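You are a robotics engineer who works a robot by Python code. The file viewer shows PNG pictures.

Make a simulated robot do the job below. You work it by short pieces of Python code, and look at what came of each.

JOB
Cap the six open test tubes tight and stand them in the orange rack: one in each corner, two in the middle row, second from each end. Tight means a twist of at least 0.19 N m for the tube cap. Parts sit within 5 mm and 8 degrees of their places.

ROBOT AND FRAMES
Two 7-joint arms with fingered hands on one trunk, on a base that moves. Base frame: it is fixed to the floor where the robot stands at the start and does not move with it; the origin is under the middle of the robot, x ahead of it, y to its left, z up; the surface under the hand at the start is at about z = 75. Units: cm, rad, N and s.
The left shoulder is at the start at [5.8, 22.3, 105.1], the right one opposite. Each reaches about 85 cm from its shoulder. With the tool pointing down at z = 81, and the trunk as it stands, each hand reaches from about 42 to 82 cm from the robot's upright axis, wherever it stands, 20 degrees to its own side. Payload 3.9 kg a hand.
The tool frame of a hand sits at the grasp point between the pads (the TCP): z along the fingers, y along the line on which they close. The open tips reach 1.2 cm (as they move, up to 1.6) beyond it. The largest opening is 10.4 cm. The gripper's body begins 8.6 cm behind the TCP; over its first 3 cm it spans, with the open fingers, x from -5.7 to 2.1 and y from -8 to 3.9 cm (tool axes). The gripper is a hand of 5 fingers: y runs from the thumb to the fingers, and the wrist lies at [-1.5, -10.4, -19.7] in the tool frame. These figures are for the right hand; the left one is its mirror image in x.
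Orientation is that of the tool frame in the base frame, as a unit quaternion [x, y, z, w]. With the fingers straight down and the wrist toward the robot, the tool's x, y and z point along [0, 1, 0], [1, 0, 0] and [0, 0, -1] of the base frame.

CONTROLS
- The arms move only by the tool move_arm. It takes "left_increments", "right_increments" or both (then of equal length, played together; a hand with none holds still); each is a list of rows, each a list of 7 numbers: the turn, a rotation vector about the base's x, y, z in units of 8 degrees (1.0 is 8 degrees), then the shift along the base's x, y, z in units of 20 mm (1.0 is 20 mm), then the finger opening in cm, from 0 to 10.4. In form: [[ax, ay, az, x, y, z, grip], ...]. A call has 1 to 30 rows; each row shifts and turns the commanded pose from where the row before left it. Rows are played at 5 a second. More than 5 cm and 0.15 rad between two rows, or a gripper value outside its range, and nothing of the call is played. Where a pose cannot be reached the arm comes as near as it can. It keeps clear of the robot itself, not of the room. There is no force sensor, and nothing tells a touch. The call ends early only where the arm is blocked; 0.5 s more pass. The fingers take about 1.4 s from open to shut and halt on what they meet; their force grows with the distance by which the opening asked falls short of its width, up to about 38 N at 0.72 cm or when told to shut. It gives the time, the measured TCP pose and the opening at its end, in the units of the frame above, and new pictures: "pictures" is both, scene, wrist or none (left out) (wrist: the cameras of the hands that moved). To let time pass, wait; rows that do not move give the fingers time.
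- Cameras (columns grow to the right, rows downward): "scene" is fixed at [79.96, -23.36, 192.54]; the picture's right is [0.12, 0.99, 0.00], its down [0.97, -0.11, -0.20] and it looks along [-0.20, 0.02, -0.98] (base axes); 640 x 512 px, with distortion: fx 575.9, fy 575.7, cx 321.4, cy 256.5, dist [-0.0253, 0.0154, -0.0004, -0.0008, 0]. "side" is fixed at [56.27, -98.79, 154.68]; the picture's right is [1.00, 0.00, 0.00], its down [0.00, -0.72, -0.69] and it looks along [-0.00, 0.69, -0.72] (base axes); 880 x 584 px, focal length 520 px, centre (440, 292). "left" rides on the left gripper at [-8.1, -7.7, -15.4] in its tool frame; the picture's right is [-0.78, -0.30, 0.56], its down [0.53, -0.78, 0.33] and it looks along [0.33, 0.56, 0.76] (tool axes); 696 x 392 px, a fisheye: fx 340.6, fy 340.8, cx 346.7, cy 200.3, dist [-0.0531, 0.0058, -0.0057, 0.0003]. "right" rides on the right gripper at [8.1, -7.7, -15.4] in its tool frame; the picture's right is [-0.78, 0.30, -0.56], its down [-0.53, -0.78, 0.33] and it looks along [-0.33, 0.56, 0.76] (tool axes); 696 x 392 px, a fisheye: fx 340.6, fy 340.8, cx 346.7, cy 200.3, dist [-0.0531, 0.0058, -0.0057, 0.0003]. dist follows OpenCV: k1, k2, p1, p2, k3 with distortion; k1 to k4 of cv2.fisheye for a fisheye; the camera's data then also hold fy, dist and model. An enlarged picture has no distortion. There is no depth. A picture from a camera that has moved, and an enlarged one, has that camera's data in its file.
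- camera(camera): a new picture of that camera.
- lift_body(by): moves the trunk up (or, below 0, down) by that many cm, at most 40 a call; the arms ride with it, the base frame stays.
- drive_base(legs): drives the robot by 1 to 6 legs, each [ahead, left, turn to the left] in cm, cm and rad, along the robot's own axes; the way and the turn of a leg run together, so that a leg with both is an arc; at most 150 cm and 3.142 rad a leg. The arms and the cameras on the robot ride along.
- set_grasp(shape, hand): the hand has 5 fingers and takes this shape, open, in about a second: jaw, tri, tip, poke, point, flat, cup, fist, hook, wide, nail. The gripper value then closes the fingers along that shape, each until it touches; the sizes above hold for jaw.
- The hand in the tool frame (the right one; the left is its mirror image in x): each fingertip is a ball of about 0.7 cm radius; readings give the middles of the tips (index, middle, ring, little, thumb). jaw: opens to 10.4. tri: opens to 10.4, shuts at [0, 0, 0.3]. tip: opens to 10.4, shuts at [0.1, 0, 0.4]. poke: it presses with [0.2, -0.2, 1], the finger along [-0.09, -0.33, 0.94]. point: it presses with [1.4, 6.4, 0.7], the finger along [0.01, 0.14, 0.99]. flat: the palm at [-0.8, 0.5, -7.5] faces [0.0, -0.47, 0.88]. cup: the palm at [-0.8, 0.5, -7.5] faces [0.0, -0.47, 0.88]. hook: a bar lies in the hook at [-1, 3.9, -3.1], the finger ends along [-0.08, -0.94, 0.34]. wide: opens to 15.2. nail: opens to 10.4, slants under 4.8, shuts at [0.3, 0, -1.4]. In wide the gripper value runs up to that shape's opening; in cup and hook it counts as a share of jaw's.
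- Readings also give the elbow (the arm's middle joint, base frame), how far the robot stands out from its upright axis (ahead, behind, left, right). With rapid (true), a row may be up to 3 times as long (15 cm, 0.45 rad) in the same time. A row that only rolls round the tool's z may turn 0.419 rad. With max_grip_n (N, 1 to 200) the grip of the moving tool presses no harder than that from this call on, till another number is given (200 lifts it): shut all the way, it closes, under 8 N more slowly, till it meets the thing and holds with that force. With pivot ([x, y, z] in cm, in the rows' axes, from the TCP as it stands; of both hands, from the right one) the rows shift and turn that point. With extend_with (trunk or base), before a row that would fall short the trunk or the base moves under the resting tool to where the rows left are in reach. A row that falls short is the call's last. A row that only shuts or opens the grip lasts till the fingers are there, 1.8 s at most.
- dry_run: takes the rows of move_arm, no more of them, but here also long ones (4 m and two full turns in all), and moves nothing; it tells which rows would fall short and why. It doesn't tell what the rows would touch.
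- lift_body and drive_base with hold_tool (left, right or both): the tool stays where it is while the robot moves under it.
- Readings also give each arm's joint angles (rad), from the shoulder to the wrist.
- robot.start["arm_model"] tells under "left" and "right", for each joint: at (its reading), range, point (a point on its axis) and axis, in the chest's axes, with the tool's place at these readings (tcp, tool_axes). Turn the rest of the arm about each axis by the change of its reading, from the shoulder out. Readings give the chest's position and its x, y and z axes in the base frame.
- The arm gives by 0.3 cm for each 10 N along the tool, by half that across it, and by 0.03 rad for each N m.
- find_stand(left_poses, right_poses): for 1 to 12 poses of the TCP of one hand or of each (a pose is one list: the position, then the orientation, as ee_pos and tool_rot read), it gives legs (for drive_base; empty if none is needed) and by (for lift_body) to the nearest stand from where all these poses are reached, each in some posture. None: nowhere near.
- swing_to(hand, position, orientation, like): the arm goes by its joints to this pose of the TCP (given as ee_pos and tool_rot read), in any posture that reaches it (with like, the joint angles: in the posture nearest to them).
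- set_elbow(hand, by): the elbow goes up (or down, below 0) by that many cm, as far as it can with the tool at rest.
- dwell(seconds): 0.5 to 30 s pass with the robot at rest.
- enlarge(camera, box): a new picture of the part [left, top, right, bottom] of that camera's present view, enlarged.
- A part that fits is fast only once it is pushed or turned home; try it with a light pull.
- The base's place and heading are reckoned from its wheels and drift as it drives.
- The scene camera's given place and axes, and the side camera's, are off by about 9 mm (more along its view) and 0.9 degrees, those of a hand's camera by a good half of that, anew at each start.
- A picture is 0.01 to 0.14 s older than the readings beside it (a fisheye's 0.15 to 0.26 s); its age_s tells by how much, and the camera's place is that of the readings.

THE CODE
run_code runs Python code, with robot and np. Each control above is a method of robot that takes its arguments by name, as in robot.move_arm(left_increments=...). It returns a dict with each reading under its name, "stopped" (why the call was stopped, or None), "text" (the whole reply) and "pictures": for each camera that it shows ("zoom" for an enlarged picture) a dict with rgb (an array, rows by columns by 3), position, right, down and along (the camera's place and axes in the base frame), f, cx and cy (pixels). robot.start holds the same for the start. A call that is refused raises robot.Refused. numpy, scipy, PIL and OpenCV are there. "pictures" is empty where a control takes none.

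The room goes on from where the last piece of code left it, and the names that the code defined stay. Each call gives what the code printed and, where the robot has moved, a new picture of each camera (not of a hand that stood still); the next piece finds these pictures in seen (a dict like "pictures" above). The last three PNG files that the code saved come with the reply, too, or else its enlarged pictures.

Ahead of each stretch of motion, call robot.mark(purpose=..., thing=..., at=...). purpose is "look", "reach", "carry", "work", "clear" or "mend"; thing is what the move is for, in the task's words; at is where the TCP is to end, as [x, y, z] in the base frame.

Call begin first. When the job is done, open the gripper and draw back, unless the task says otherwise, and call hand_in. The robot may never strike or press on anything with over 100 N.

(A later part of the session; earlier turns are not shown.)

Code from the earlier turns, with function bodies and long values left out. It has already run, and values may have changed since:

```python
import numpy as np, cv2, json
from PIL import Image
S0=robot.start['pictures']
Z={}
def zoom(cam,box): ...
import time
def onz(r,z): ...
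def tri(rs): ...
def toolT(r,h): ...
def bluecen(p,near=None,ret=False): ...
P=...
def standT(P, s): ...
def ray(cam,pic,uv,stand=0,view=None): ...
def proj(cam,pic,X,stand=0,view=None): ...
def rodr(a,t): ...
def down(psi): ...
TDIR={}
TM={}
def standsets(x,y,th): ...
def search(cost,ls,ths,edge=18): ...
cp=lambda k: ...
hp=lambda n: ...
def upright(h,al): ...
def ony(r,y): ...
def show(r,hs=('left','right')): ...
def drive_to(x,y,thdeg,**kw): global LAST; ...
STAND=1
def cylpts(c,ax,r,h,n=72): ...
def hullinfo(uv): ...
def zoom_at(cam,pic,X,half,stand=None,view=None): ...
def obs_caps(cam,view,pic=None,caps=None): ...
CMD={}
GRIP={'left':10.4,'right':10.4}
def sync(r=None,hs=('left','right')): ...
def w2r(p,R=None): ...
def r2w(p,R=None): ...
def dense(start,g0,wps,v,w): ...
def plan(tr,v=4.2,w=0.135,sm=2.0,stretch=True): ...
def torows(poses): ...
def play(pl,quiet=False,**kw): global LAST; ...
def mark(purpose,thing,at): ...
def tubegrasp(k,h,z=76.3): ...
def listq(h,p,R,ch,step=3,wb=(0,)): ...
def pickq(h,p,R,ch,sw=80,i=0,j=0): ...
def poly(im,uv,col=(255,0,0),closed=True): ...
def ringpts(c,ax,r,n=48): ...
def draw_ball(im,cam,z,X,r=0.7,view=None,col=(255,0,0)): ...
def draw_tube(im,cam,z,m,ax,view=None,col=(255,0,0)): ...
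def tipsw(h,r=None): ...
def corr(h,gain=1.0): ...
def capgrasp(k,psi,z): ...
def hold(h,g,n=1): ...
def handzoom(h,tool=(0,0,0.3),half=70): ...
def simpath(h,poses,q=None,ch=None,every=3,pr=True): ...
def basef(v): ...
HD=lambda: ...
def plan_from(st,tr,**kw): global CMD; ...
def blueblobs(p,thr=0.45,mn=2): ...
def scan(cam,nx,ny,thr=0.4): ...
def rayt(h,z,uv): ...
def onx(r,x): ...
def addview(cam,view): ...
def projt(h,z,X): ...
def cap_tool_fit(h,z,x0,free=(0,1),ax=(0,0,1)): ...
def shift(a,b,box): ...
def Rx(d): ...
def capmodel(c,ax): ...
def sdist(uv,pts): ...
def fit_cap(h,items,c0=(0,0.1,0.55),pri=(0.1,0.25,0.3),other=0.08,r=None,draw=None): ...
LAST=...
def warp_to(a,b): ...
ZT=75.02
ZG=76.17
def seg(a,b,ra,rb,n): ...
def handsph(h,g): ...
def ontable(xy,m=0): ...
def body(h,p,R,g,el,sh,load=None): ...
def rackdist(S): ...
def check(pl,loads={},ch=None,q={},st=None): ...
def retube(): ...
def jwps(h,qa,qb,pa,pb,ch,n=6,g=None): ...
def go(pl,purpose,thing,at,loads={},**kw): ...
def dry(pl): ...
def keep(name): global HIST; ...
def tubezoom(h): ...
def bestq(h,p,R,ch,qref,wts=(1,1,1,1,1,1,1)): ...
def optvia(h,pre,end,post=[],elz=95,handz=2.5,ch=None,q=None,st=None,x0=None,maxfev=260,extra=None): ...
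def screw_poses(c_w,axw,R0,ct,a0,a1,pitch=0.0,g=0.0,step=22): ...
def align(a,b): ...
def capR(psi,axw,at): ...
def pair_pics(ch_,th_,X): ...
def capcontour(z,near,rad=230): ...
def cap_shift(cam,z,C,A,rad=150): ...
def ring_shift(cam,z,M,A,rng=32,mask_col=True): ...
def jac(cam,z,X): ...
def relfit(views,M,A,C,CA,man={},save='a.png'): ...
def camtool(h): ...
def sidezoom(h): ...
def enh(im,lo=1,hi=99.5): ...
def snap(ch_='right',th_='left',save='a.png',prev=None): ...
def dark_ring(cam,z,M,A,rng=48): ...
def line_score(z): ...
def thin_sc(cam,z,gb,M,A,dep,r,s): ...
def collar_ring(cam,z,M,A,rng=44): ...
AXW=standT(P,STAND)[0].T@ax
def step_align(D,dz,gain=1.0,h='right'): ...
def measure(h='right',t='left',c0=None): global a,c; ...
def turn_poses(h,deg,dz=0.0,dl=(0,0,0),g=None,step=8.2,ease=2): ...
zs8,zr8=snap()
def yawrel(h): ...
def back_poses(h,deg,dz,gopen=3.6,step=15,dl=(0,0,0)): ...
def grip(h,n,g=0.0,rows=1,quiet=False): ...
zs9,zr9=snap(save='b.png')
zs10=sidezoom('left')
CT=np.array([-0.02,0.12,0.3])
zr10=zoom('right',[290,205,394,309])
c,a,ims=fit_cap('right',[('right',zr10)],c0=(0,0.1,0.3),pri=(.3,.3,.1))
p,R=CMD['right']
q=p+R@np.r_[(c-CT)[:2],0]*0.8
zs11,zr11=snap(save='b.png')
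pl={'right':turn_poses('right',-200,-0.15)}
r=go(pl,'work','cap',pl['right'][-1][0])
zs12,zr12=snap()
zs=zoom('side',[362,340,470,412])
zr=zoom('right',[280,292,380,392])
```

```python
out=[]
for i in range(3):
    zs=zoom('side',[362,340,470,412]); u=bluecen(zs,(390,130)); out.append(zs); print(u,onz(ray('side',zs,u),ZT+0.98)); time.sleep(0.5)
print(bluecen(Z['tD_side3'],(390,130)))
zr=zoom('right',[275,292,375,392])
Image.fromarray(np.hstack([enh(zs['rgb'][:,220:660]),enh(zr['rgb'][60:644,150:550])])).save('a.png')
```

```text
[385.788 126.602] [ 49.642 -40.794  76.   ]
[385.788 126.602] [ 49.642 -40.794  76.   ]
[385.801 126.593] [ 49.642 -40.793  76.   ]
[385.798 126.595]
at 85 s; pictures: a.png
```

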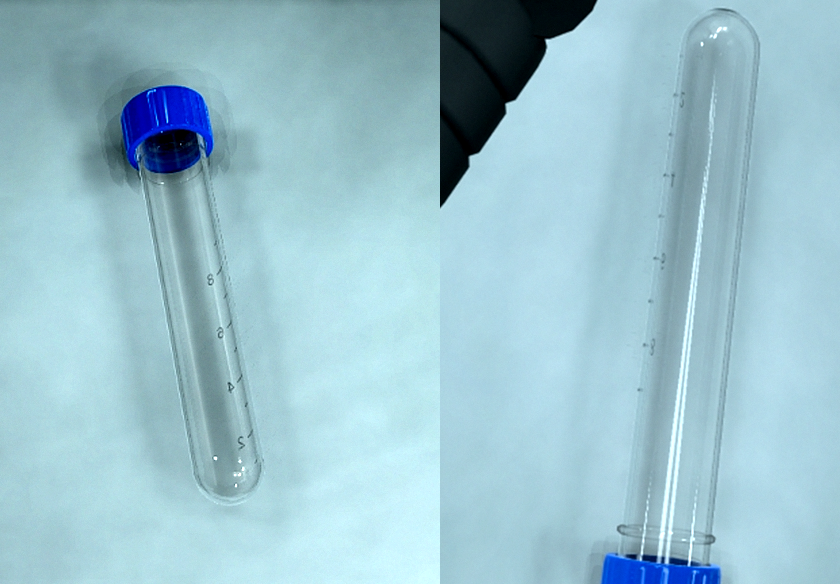

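```python
cc=onz(ray('side',zs,bluecen(zs,(390,130))),ZT+0.98); bb=onz(ray('side',zs,(448,466)),ZT+0.78); v=cc-bb; print(cc,bb,np.linalg.norm(v))
TDIR['D']=np.degrees(np.arctan2(v[1],v[0])); TM['D']=bb+v/np.linalg.norm(v)*9.0; print(TDIR['D'],TM['D'])
gr,Rr=w2r(*tubegrasp('D','right',78.6)); pL,RL=CMD['left']; pR,RR=CMD['right']
SB=basef([55,13,96]); RSB=down(HD()+40)
wl=optvia('left',[(pL+[1.5,2.5,0],None,1.5,1)],(SB,RSB,3.6),elz=97)
wr=[(pR+[-4,-1,0.5],down(HD()-50),2.0),(gr+[0,0,4],Rr,3.4),(gr,Rr,3.2)]
pl=plan({'left':wl,'right':wr}); _=check(pl); d=dry(pl)
Image.fromarray(np.zeros((8,8,3),np.uint8)).save('n.png')
```

```text
[ 49.642 -40.793  76.   ] [ 51.36  -49.557  75.8  ] 8.9330907263953
101.08938373229473 [ 49.629 -40.728  76.001]
left via [ 0.13  0.07 -0.02  0.04 -0.01  0.01] cost 0.03
left: arm-table 6.0 hand-table 4.9 rack 11.7(row 1) joint margin 0.32(j3) maxdq 0.17 ikerr 0.000 end q [ 2.5   0.32 -2.24  1.73  1.62 -1.34  1.93] elbow [ 53.  -7. 126.]
right: arm-table 18.8 hand-table 2.4 rack 39.5(row 10) joint margin 0.17(j6) maxdq 0.12 ikerr 0.000 end q [ 1.97  0.61 -2.1   2.28  0.75 -0.93  1.43] elbow [ 30. -74. 111.]
left-right clearance [ 1.3  1.7  3.1  5.2  6.7  6.1  5.1  5.5  6.9  9.   9.8 10.9 12.  12.7 13.6 14.9 16.3 17. ]
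rows 17 | every row is in reach
at 87 s; pictures: scene, side, n.png
```

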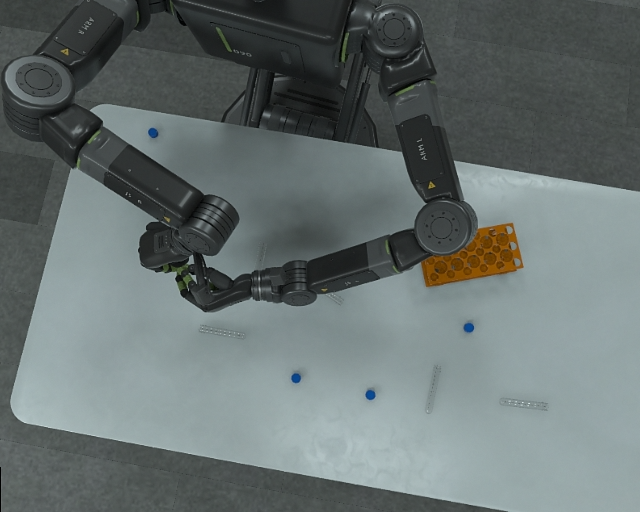

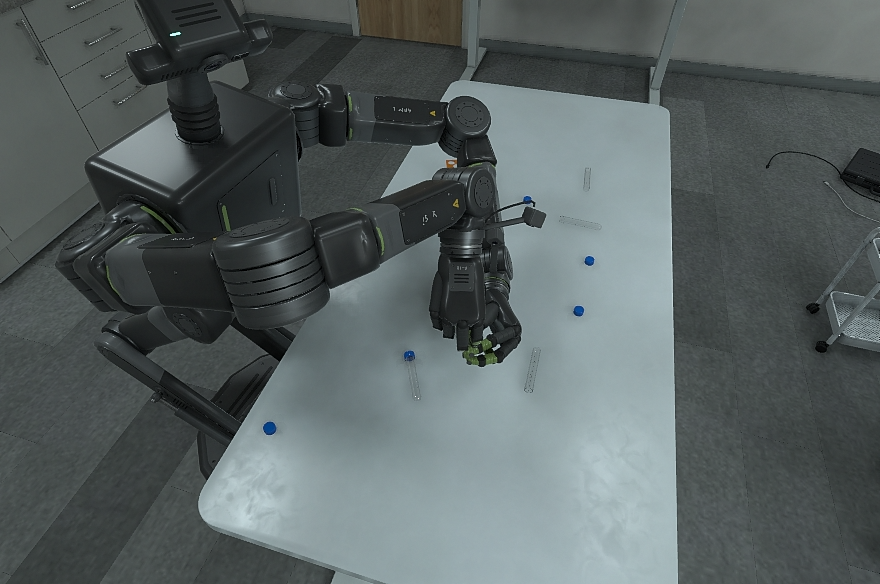

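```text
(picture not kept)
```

```python
mark('mend','test tube',gr); r=play(pl); show(r)
z=handzoom('right',(1,0,2.7),75); im=z['rgb'].copy(); draw_tube(im,'right',z,TM['D'],(cc-bb)/np.linalg.norm(cc-bb))
Image.fromarray(im[100:600]).save('a.png')
```

```text
left t=91.5 pos [ 69.7 -33.   95.9] err [-0.114  0.082 -0.1  ] rot err [-0.002 -0.003 -0.003] grip 3.58
right t=91.5 pos [ 50.09 -44.82  78.59] err [-0.078 -0.168 -0.01 ] rot err [-0.003 -0.     0.   ] grip 3.21
t 91.5 stopped None base [14.01, -24.14, -0.391]
left [69.7, -33.0, 95.9] [0.592, 0.806, 0.0, 0.002] grip 3.58 q [2.468, 0.361, -2.183, 1.751, 1.576, -1.396, 1.93] el [53.87, -6.04, 124.86] 
   tips [[-0.83, 2.45, 0.45], [0.88, 2.5, 0.38], [2.5, -0.73, -5.48], [3.56, -0.81, -6.26], [-0.03, -2.51, 0.35]]
right [50.09, -44.82, 78.59] [0.637, 0.771, -0.001, 0.001] grip 3.21 q [1.981, 0.606, -2.089, 2.288, 0.759, -0.946, 1.435] el [29.52, -73.76, 111.02] 
   tips [[0.92, 2.29, 0.38], [-0.95, 2.29, 0.43], [-2.52, -0.68, -5.54], [-3.72, -0.8, -6.14], [-0.05, -2.53, 0.26]]
at 92 s; pictures: scene, right, left, side, a.png
```

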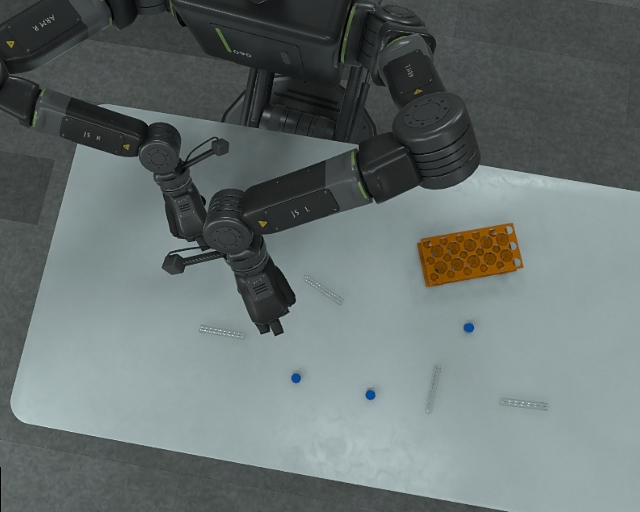

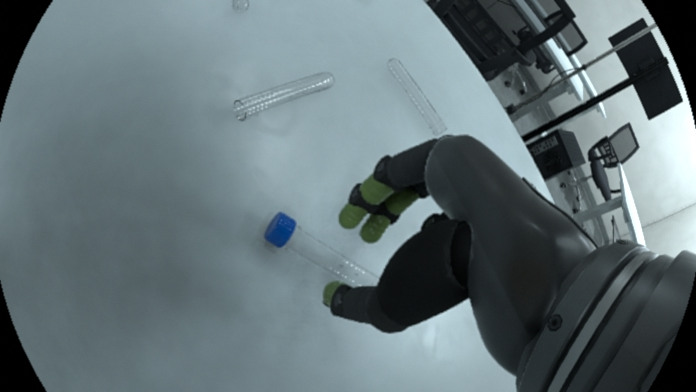

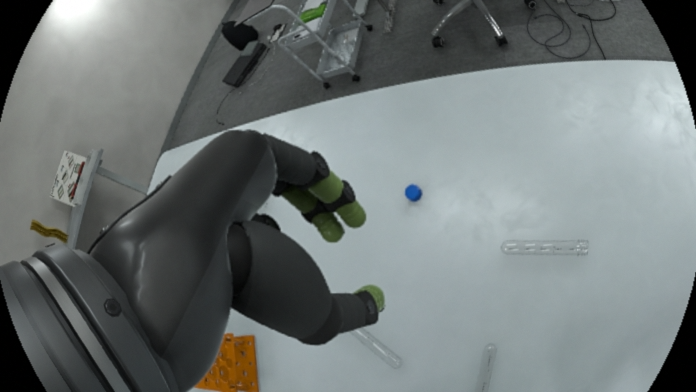

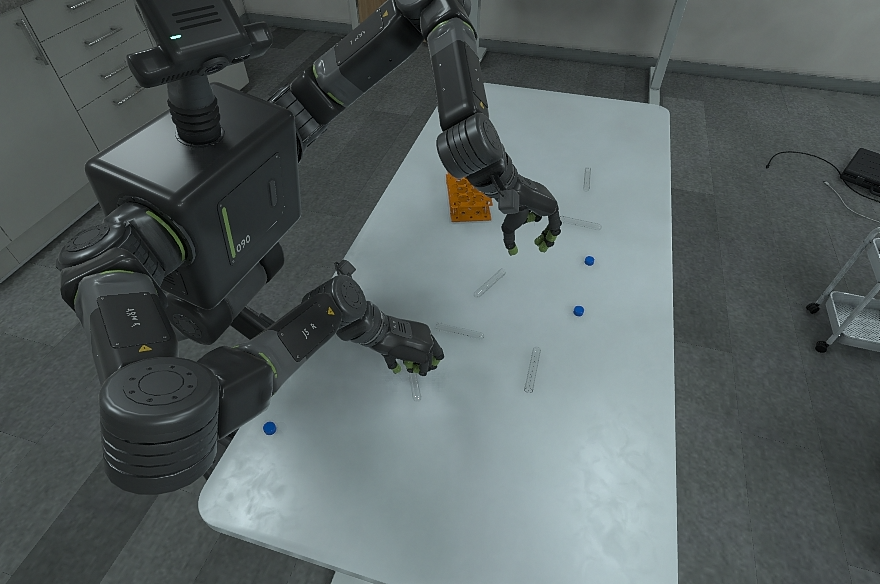

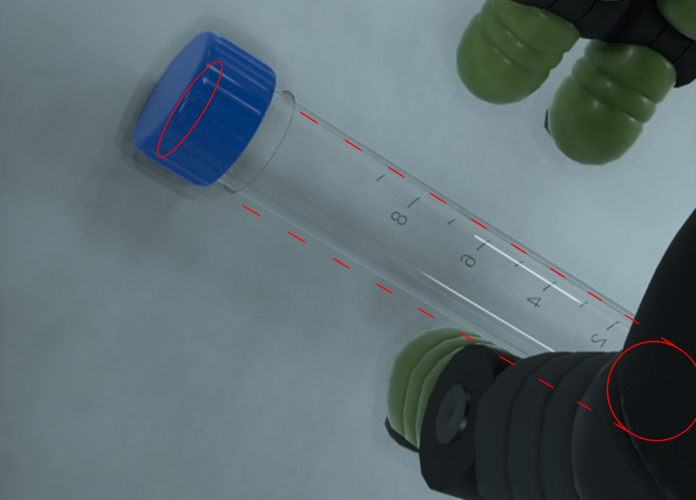

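```python
p,R=CMD['right']; R2=R@Rx(-1.5); q=p+R@[0,0.25,0]; q[2]=ZG-0.13
pl=plan({'right':[(q,R2,2.6)]},v=1.2); pl['right']+=[(q,R2,0.0)]*2
mark('mend','test tube',q); r=play(pl,max_grip_n=8); print(r['right_fingertips'])
zT0=tubezoom('right')
assert 0.6<r['right_grip_width']<1.5
W=basef([51,2,87]); Ru=upright('right',HD()+105); pR=CMD['right'][0]
wr=optvia('right',[(pR+[0,0,2.5],None,None,2)],(W,Ru,None),elz=96); pl=plan({'right':wr}); _=check(pl,loads={'right':((4.6,-.3,.5),(-5,-.3,.5))})
d=dry(pl); Image.fromarray(zT0['rgb'][150:550]).save('a.png')
```

```text
right t=93.9 pos [ 50.26 -44.58  76.33] err [-0.153  0.025  0.29 ] rot err [ 0.002  0.002 -0.003] grip 1.18
[[0.8, 1.11, 0.39], [-0.9, 1.15, 0.4], [-2.52, -0.74, -5.56], [-3.66, -0.85, -6.21], [-0.01, -1.61, 0.31]]
right via [0. 0. 0. 0. 0. 0.] cost 0.56
right: arm-table 6.0 hand-table -0.5 rack 37.5(row 7) joint margin 0.24(j4) maxdq 0.16 ikerr 0.000 end q [ 1.66  0.65 -2.13  1.69  1.26  0.59  1.71] elbow [ 29. -75. 102.]
left-right clearance [18.3 18.2 17.7 17.  16.5 16.  15.6 15.4 15.2 14.6 13.4 12.1 10.9  9.9  9.   8.4  8.2]
rows 16 | every row is in reach
at 94 s; pictures: scene, right, side, a.png
```

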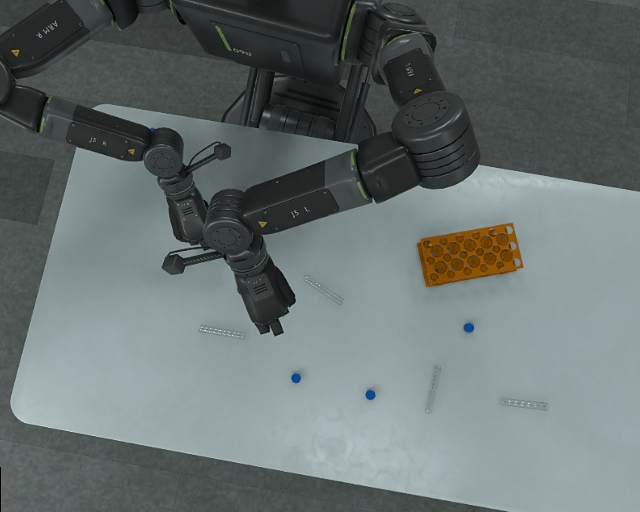

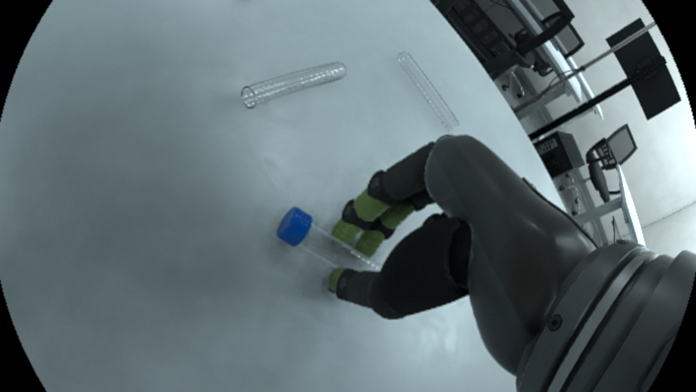

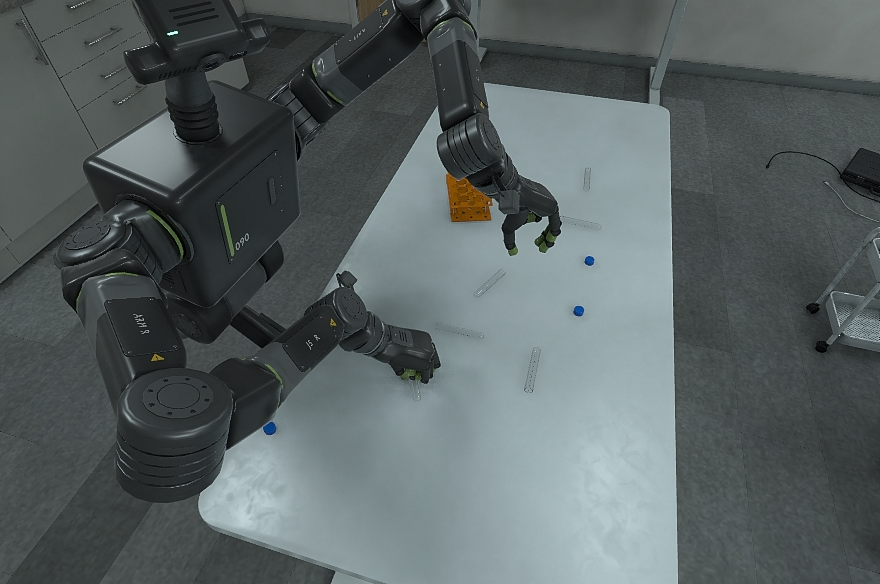

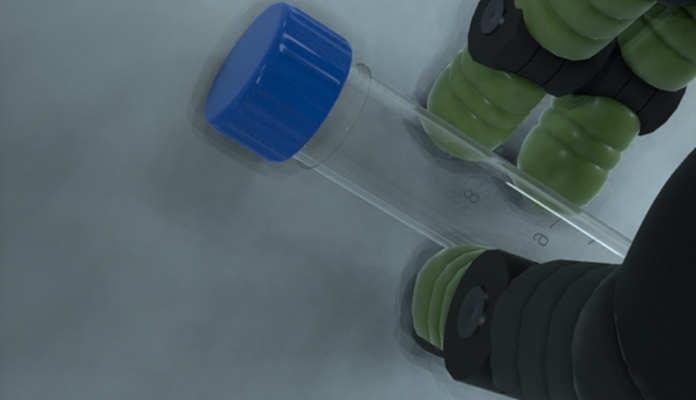

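```python
mark('carry','test tube',W); r=play(pl); print(r['right_fingertips'],r['right_joint angles'],r['right_elbow'])
zT1=tubezoom('right'); p_,R_=r2w(*toolT(LAST,'right'))
zs=zoom_at('side',S0['side'],p_,34); zc=zoom_at('scene',S0['scene'],p_,30); zl=zoom_at('left',robot.camera(camera='left')['pictures']['left'],p_,60)
Image.fromarray(np.hstack([zT1['rgb'][60:560],zs['rgb'][42:542,240:640],zc['rgb'][6:506,120:520],zl['rgb'][98:598,98:598]])).save('a.png')
```

```text
right t=97.6 pos [ 61.86 -41.74  86.9 ] err [-0.098 -0.108 -0.1  ] rot err [-0.003  0.003 -0.004] grip 1.22
[[0.8, 1.11, 0.39], [-0.93, 1.11, 0.42], [-2.5, -0.49, -6.48], [-3.7, -0.51, -7.0], [-0.02, -1.45, 0.3]] [1.663, 0.66, -2.11, 1.707, 1.265, 0.569, 1.695] [28.12, -75.08, 102.18]
at 98 s; pictures: scene, right, side, a.png
```

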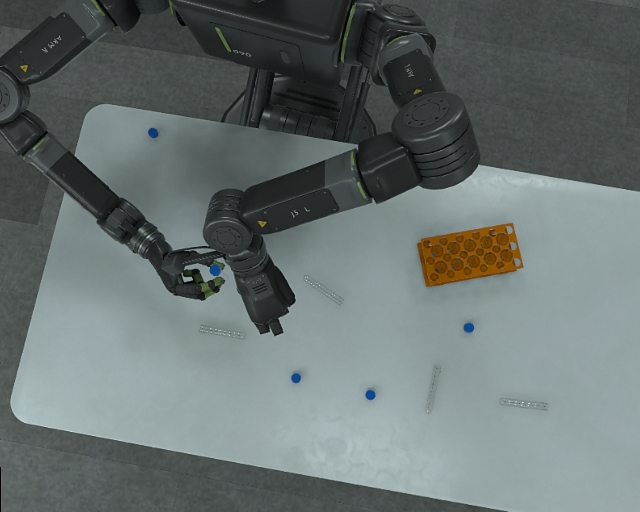

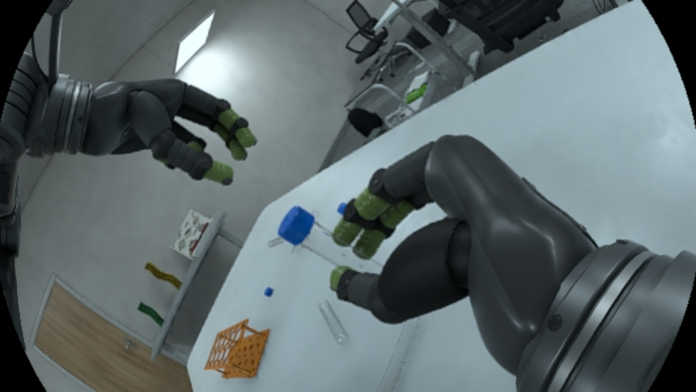

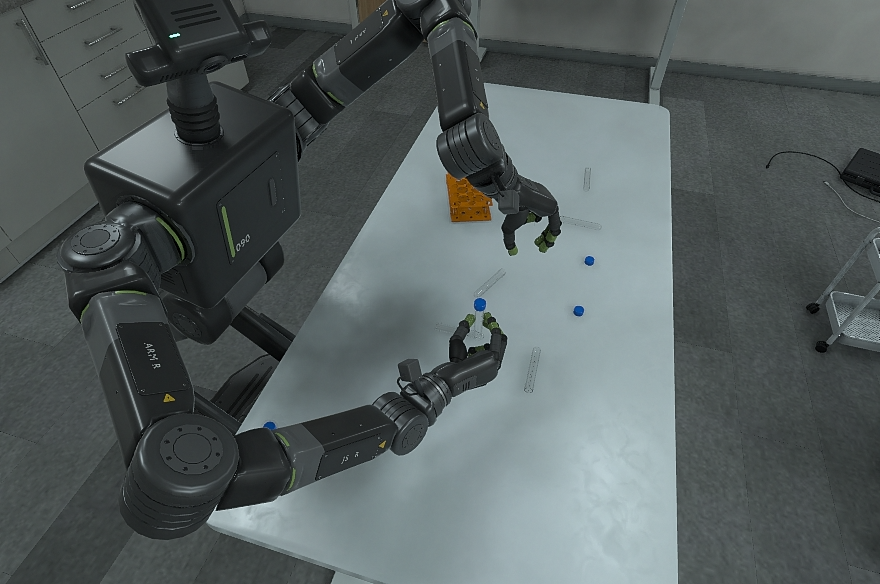

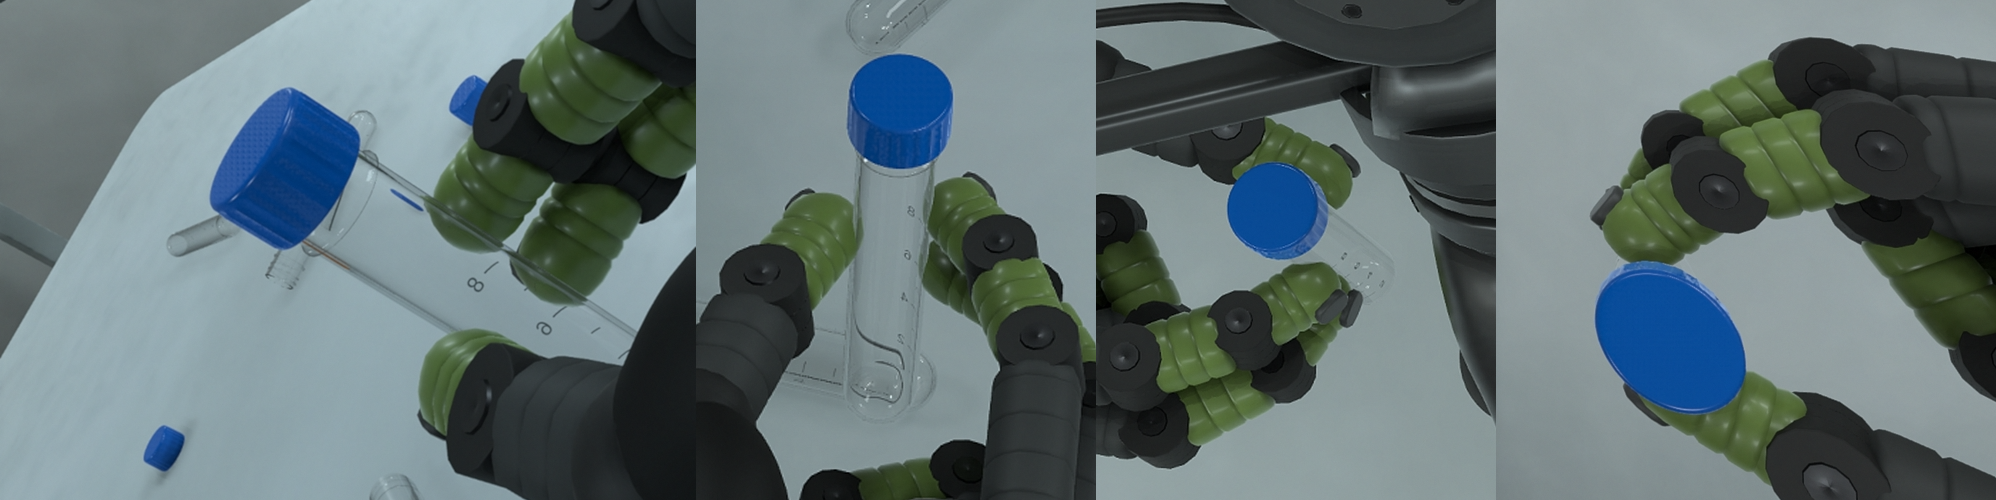

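```python
uS=bluecen(zs,(445,150)); uC=bluecen(zc,(300,215))
C,e=tri([ray('side',zs,uS),ray('scene',zc,uC)]); B,e2=tri([ray('side',zs,(422,429)),ray('scene',zc,(382,274))]); ax=(C-B)/np.linalg.norm(C-B)
print(C,e,B,e2,np.linalg.norm(C-B),'tilt',np.degrees(ax[:2]),'tool',(C-p_)@R_,(C-ax*4-p_)@R_)
AXW=standT(P,STAND)[0].T@ax; UP=np.array([0,0,-1.]); CT=np.array([0.0,0.14,0.15])
R0=capR(HD()+65,AXW,UP); tg=w2r(C)-R0@CT
pl=plan({'left':[(tg+AXW*3.5,R0,3.6),(tg,R0,3.4,3)]},v=3.0); _=check(pl,loads={'right':((3.5,-.3,.5),(-5,-.3,.5))})
r=go(pl,'reach','cap',tg); print(r['right_grip_width'])
def capz(h): return zoom(h,[290,205,394,309] if h=='right' else [302,205,406,309])
z=capz('left'); c,a,ims=fit_cap('left',[('left',z),('right',sidezoom('right'))],c0=CT,pri=(.3,.3,.3),other=0.15); Image.fromarray(np.hstack(ims)).save('a.png')
```

```text
[ 61.839 -41.495  90.912] [0.0015770035046023467, 0.0015770035046023473] [ 61.852 -41.188  82.076] [0.02810704305383466, 0.02810704305384498] 8.840431445191044 tilt [-0.088 -1.989] tool [ 4.011 -0.276  0.156] [ 0.014 -0.276  0.307]
left: arm-table 24.8 hand-table 14.9 rack 33.0(row 0) joint margin 0.33(j2) maxdq 0.11 ikerr 0.000 end q [ 2.33 -0.07 -2.15  1.49  1.85 -1.63  2.43] elbow [ 52. -20. 123.]
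left-right clearance [8.8 8.  5.9 3.6 2.3 2.4 1.5 0.7 0.3 0.3]
rows 9 | every row is in reach
left t=100.4 pos [ 61.45 -41.49  91.01] err [-0.066  0.148 -0.048] rot err [0.004 0.    0.   ] grip 3.58
1.21
cap centre [-0.128  0.363  0.18 ] +- [0.013 0.014 0.025] tilt deg (x,y) [ -8.7 -10.4] +- [0.5 0.6] shifts [-0.001 -0.     0.364  0.12 ] cost 1738.7
at 100 s; pictures: scene, left, side, a.png
```

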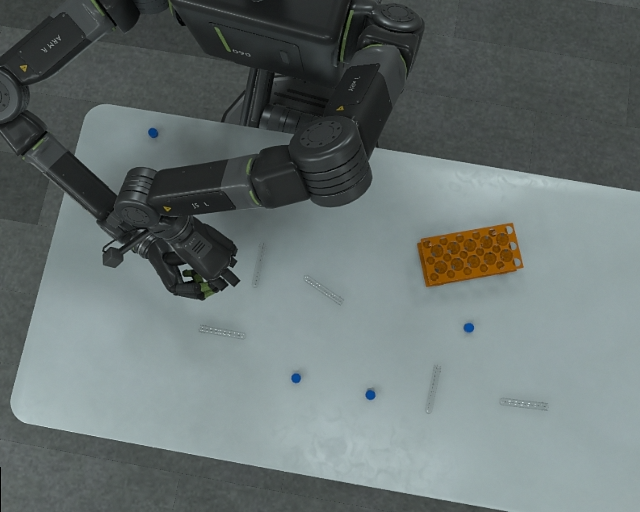

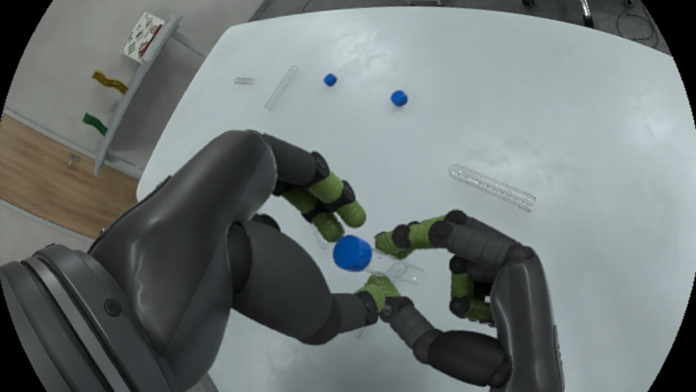

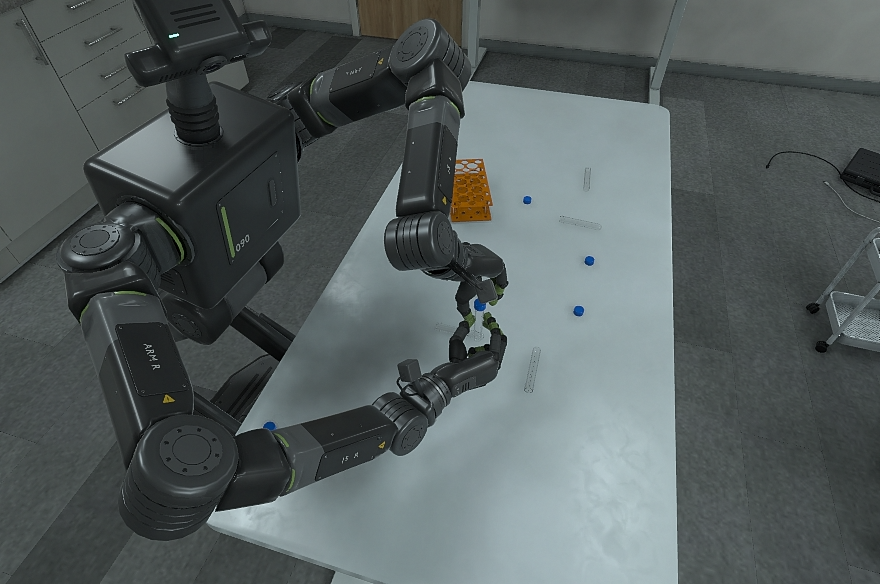

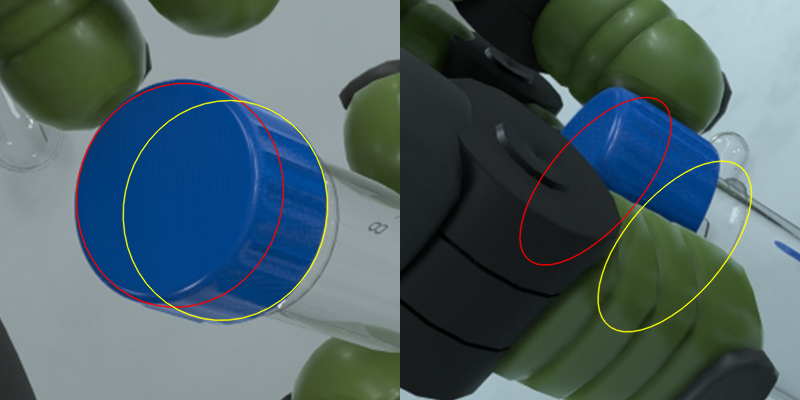

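```python
c,a,ims=fit_cap('left',[('left',z)],c0=CT,pri=(.3,.3,.05))
p_,R_=r2w(*toolT(LAST,'left')); print('by kinematics',(C-p_)@R_)
p,R=CMD['left']; q=p+R@np.r_[(c-CT)[:2],0]*0.8; print('shift',q-p)
r=play({'left':[(p,R,GRIP['left']),(q,R,2.4),(q,R,0),(q,R,0)]},max_grip_n=6); print(r['left_fingertips'],r['right_grip_width'])
zsA,zrA=snap('left','right'); c,a,ims=fit_cap('left',[('left',zrA)],c0=CT,pri=(.3,.3,.3))
```

```text
cap centre [-0.106  0.385  0.202] +- [0.012 0.01  0.019] tilt deg (x,y) [-1.1 -2.3] +- [0.7 0.8] shifts [-0.005 -0.001] cost 35.4
by kinematics [-0.153  0.09   0.097]
shift [0.202 0.07  0.003]
left t=102.1 pos [ 61.71 -41.52  90.96] err [-0.008  0.048 -0.101] rot err [ 0.002  0.001 -0.001] grip 1.59
[[-0.87, 1.23, 0.46], [0.78, 1.3, 0.41], [2.47, -0.71, -5.97], [3.57, -0.84, -6.62], [0.06, -1.61, 0.14]] 0.98
cap centre [-0.122  0.067  0.084] +- [0.012 0.013 0.025] tilt deg (x,y) [-1.  -1.4] +- [0.6 0.7] shifts [ 0. -0.] cost 13.1
at 102 s; pictures: scene, left, side, a.png
```

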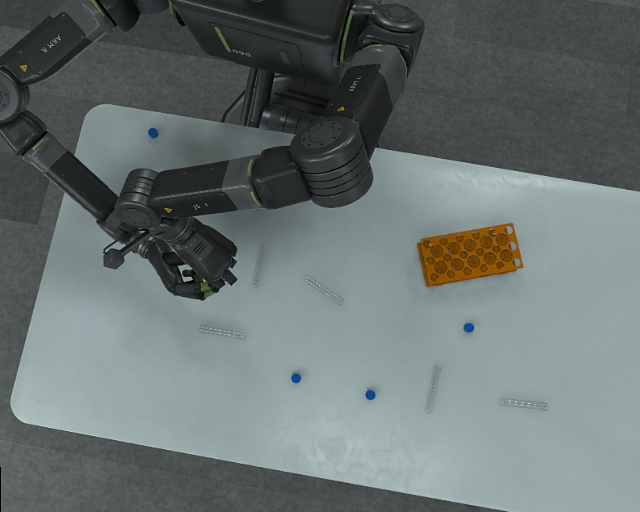

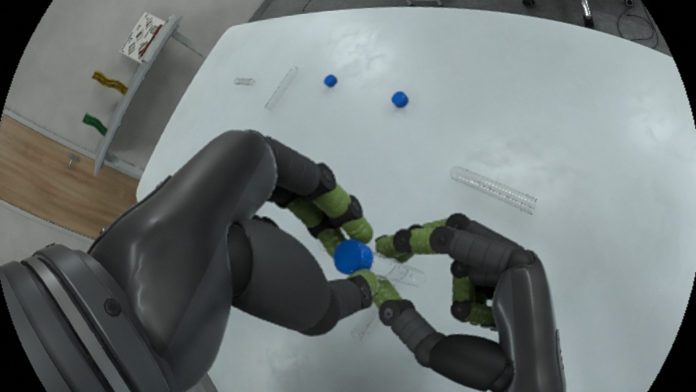

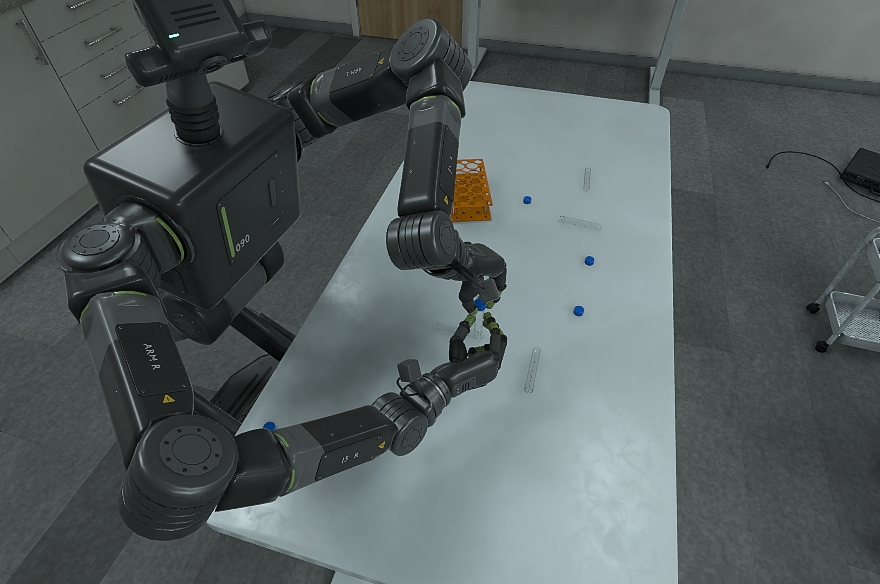

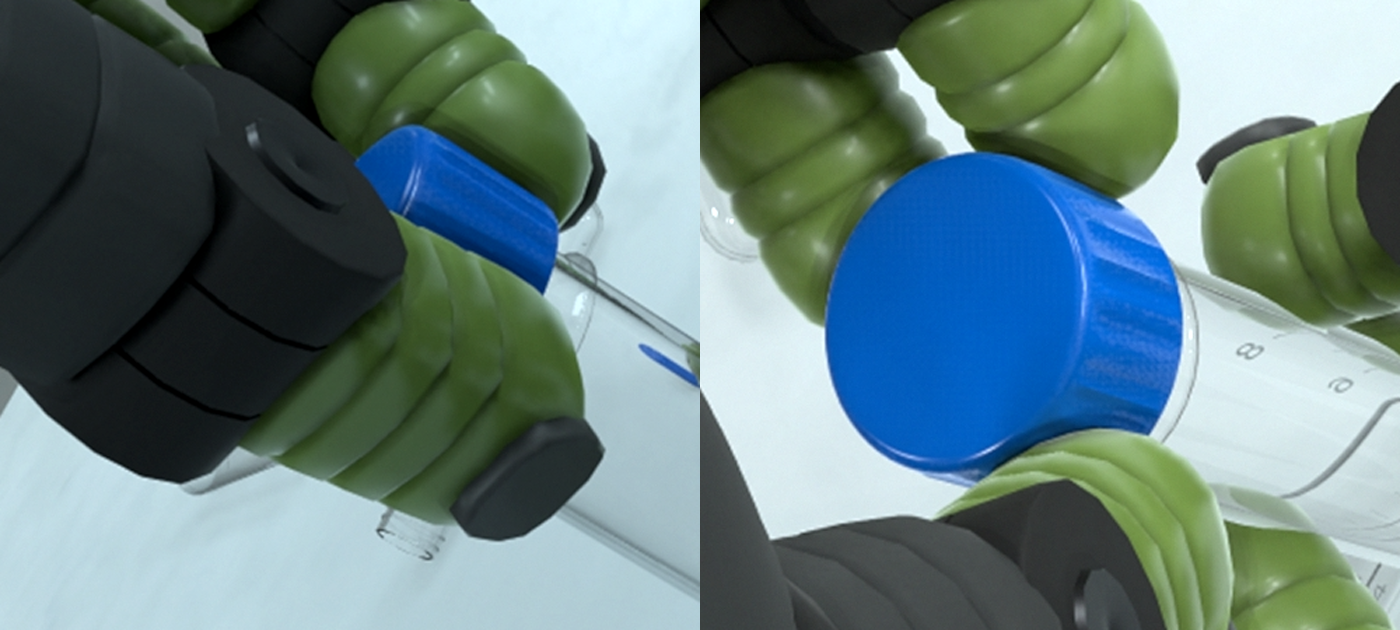

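```python
p,R=CMD['right']; pl={'right':[(p,R,0),(p,R,3.0)]}; q=p-R[:,2]*3.5
pl['right']+=plan_from({'right':(p,R)},{'right':[(q,R,None)]},v=2.5)['right'][1:]; pl['right']=[(a_,b_,g_ if i<2 else 3.0+i*0.6) for i,(a_,b_,g_) in enumerate(pl['right'])]
mark('reach','test tube',p+R[:,2]*6); r=play(pl); print(r['left_grip_width'])
assert r['left_grip_width']>1.2
LAST=robot.set_grasp(shape='hook',hand='right'); GRIP['right']=10.4; show(LAST,['right'])
p_,R_=r2w(*toolT(LAST,'right')); X=p_+R_@[0,1,-4]
zs=zoom_at('side',S0['side'],X,62); zc=zoom_at('scene',S0['scene'],X,56); zl=zoom_at('left',robot.camera(camera='left')['pictures']['left'],X,110)
Image.fromarray(np.hstack([zs['rgb'][36:548,150:730],zc['rgb'][:,64:576],cv2.resize(zl['rgb'],(512,512),interpolation=cv2.INTER_AREA)])).save('a.png')
```

```text
right t=104.6 pos [ 61.33 -45.29  87.02] err [-0.184 -0.186  0.02 ] rot err [-0.002  0.004 -0.003] grip 5.94
1.47
t 106.2 stopped None base [14.01, -24.14, -0.391]
right [61.31, -45.27, 87.0] [0.533, 0.466, 0.53, -0.467] grip 4.01 q [1.705, 0.709, -2.173, 1.676, 1.157, 0.634, 1.822] el [26.76, -75.77, 103.5] 
   tips [[0.84, 3.5, -1.48], [-1.1, 3.99, -0.8], [-2.84, 3.15, -1.49], [-4.74, 2.5, -2.81], [4.83, 4.84, -4.18]]
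at 106 s; pictures: scene, right, side, a.png
```

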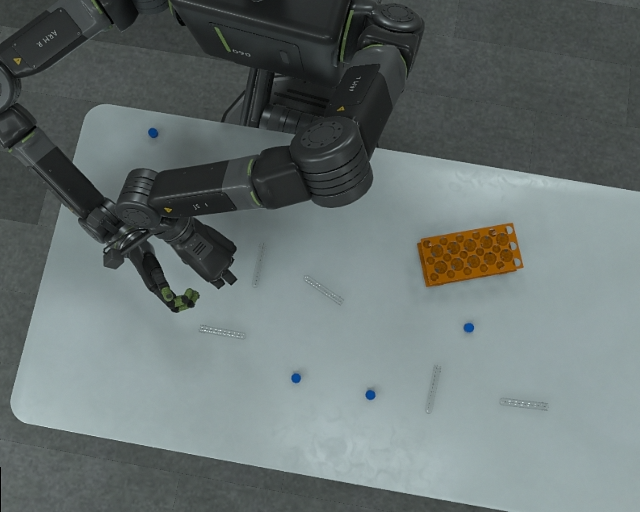

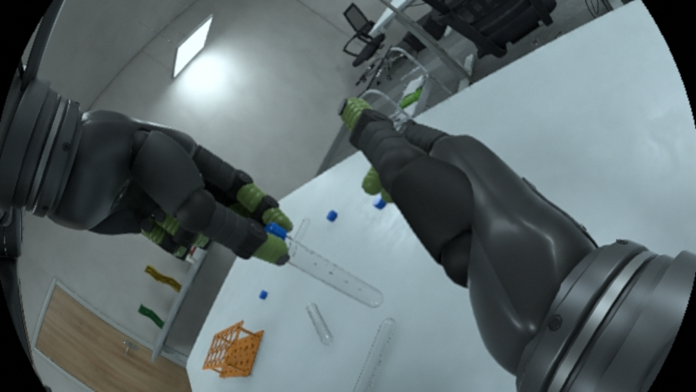

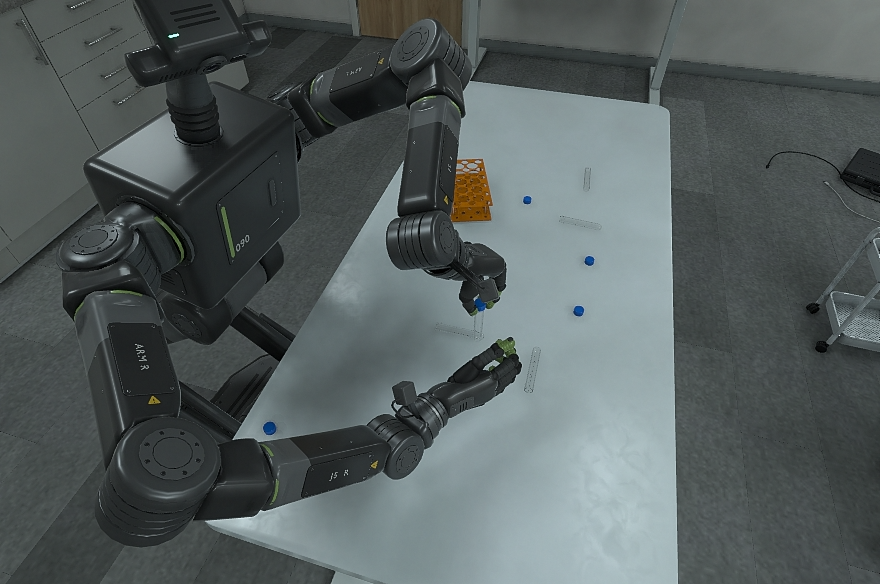

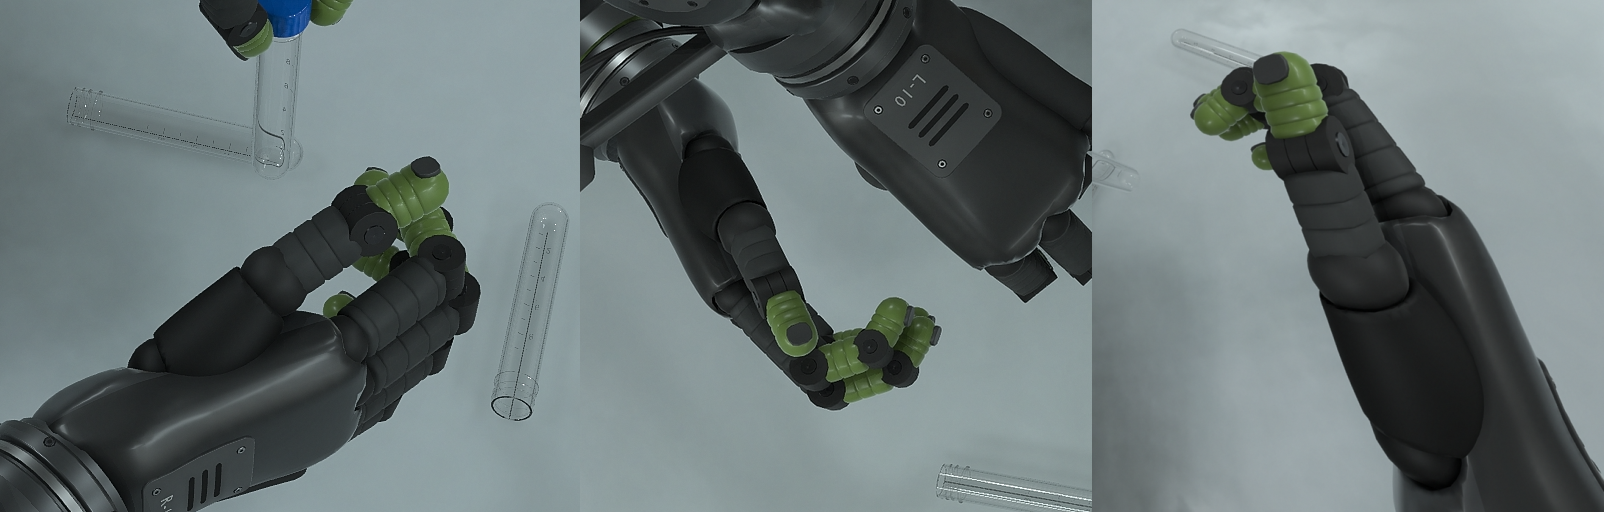

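```python
mark('look','test tube',CMD['right'][0]); r=grip('right',12,0.0); show(r,['right'])
zs2=zoom_at('side',S0['side'],X,62); zc2=zoom_at('scene',S0['scene'],X,40); zl2=zoom_at('left',robot.camera(camera='left')['pictures']['left'],X,100)
p_,R_=r2w(*toolT(LAST,'right'))
def grid(im,cam,z,x):
    for yy in range(-2,7):
        for zz in range(-9,0):
            u=proj(cam,z,p_+R_@np.array([x,yy,zz],float),STAND)[0]; cv2.circle(im,tuple(np.round(u).astype(int)),2,(255,0,0) if(yy==0 or zz==-5) else (255,255,0),-1)
    return im
Image.fromarray(np.hstack([zs2['rgb'][36:548,150:730],grid(zc2['rgb'].copy(),'scene',zc2,1.2),cv2.resize(grid(zl2['rgb'].copy(),'left',zl2,1.2),(512,512),interpolation=cv2.INTER_AREA)])).save('a.png')
```

```text
right t=108.2 pos [ 61.32 -45.28  87.01] err [-0.194 -0.176  0.01 ] rot err [-0.002  0.004 -0.003] grip 0.43
t 108.2 stopped None base [14.01, -24.14, -0.391]
right [61.32, -45.28, 87.01] [0.533, 0.466, 0.53, -0.467] grip 0.43 q [1.705, 0.709, -2.173, 1.676, 1.157, 0.634, 1.822] el [26.76, -75.77, 103.5] 
   tips [[0.71, 0.14, -5.06], [-1.02, 0.32, -4.73], [-2.68, -0.06, -5.18], [-4.42, -0.06, -5.83], [4.22, 5.15, -4.29]]
at 108 s; pictures: scene, right, side, a.png
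```

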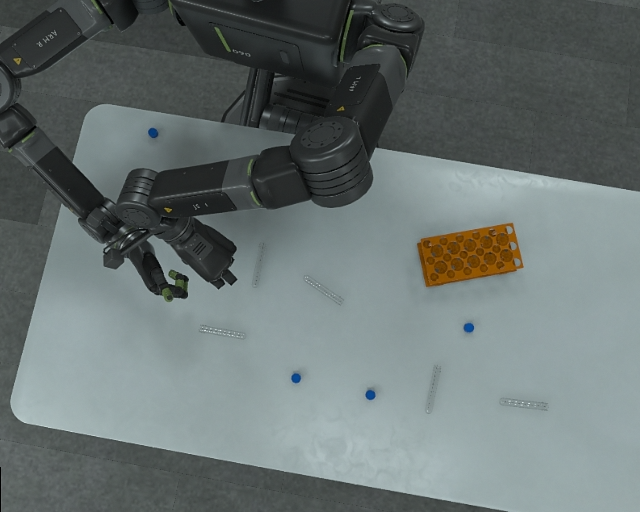

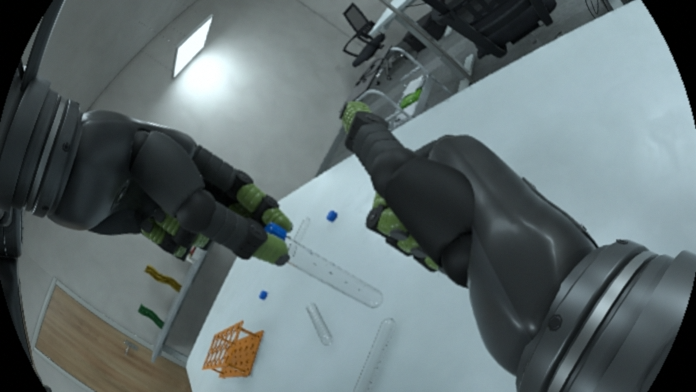

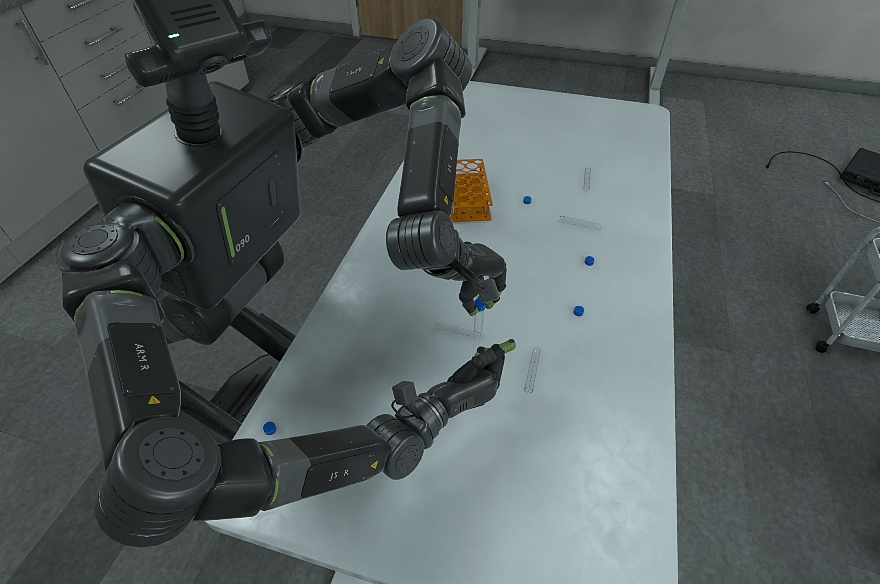

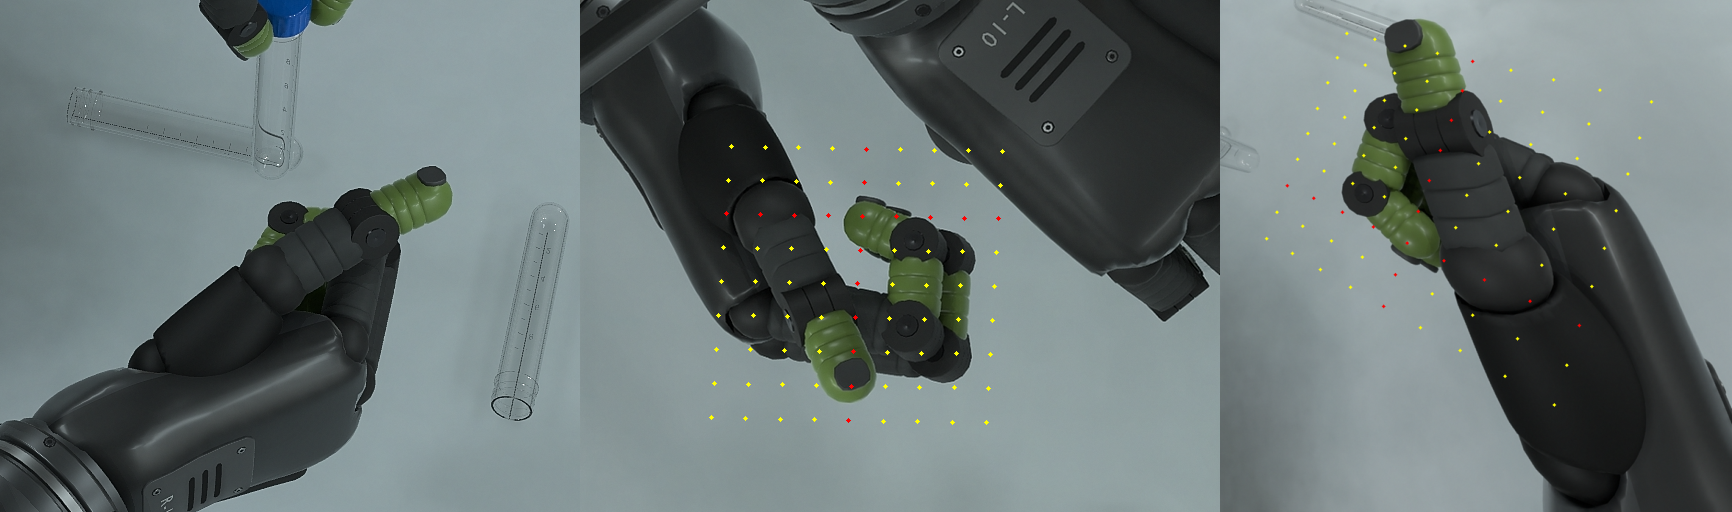

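```python
mark('reach','test tube',W)
LAST=robot.set_grasp(shape='tri',hand='right'); GRIP['right']=10.4; print(LAST['left_grip_width'],LAST['right_fingertips'])
pl_,Rl_=r2w(*toolT(LAST,'left')); Cg=pl_+Rl_@c
zs=zoom_at('side',S0['side'],Cg-[0,0,4.5],34); zr=zoom_at('right',robot.camera(camera='right')['pictures']['right'],Cg-[0,0,4.5],80); zl=handzoom('left',(0,0,4.5),70)
ims=[]
for cam,z in(('side',zs),('right',zr),('left',zl)):
    im=z['rgb'].copy(); draw_tube(im,cam,z,Cg+0.0*ax,ax); ims.append(im)
Image.fromarray(np.hstack([ims[0][:,240:640],ims[1][56:640],ims[2][56:640]])).save('a.png')
```

```text
1.53 [[0.86, 5.37, 0.43], [-0.94, 5.36, 0.45], [-2.44, -0.73, -5.54], [-3.82, -0.64, -6.14], [0.74, -5.24, 0.44]]
at 109 s; pictures: scene, right, side, a.png
```

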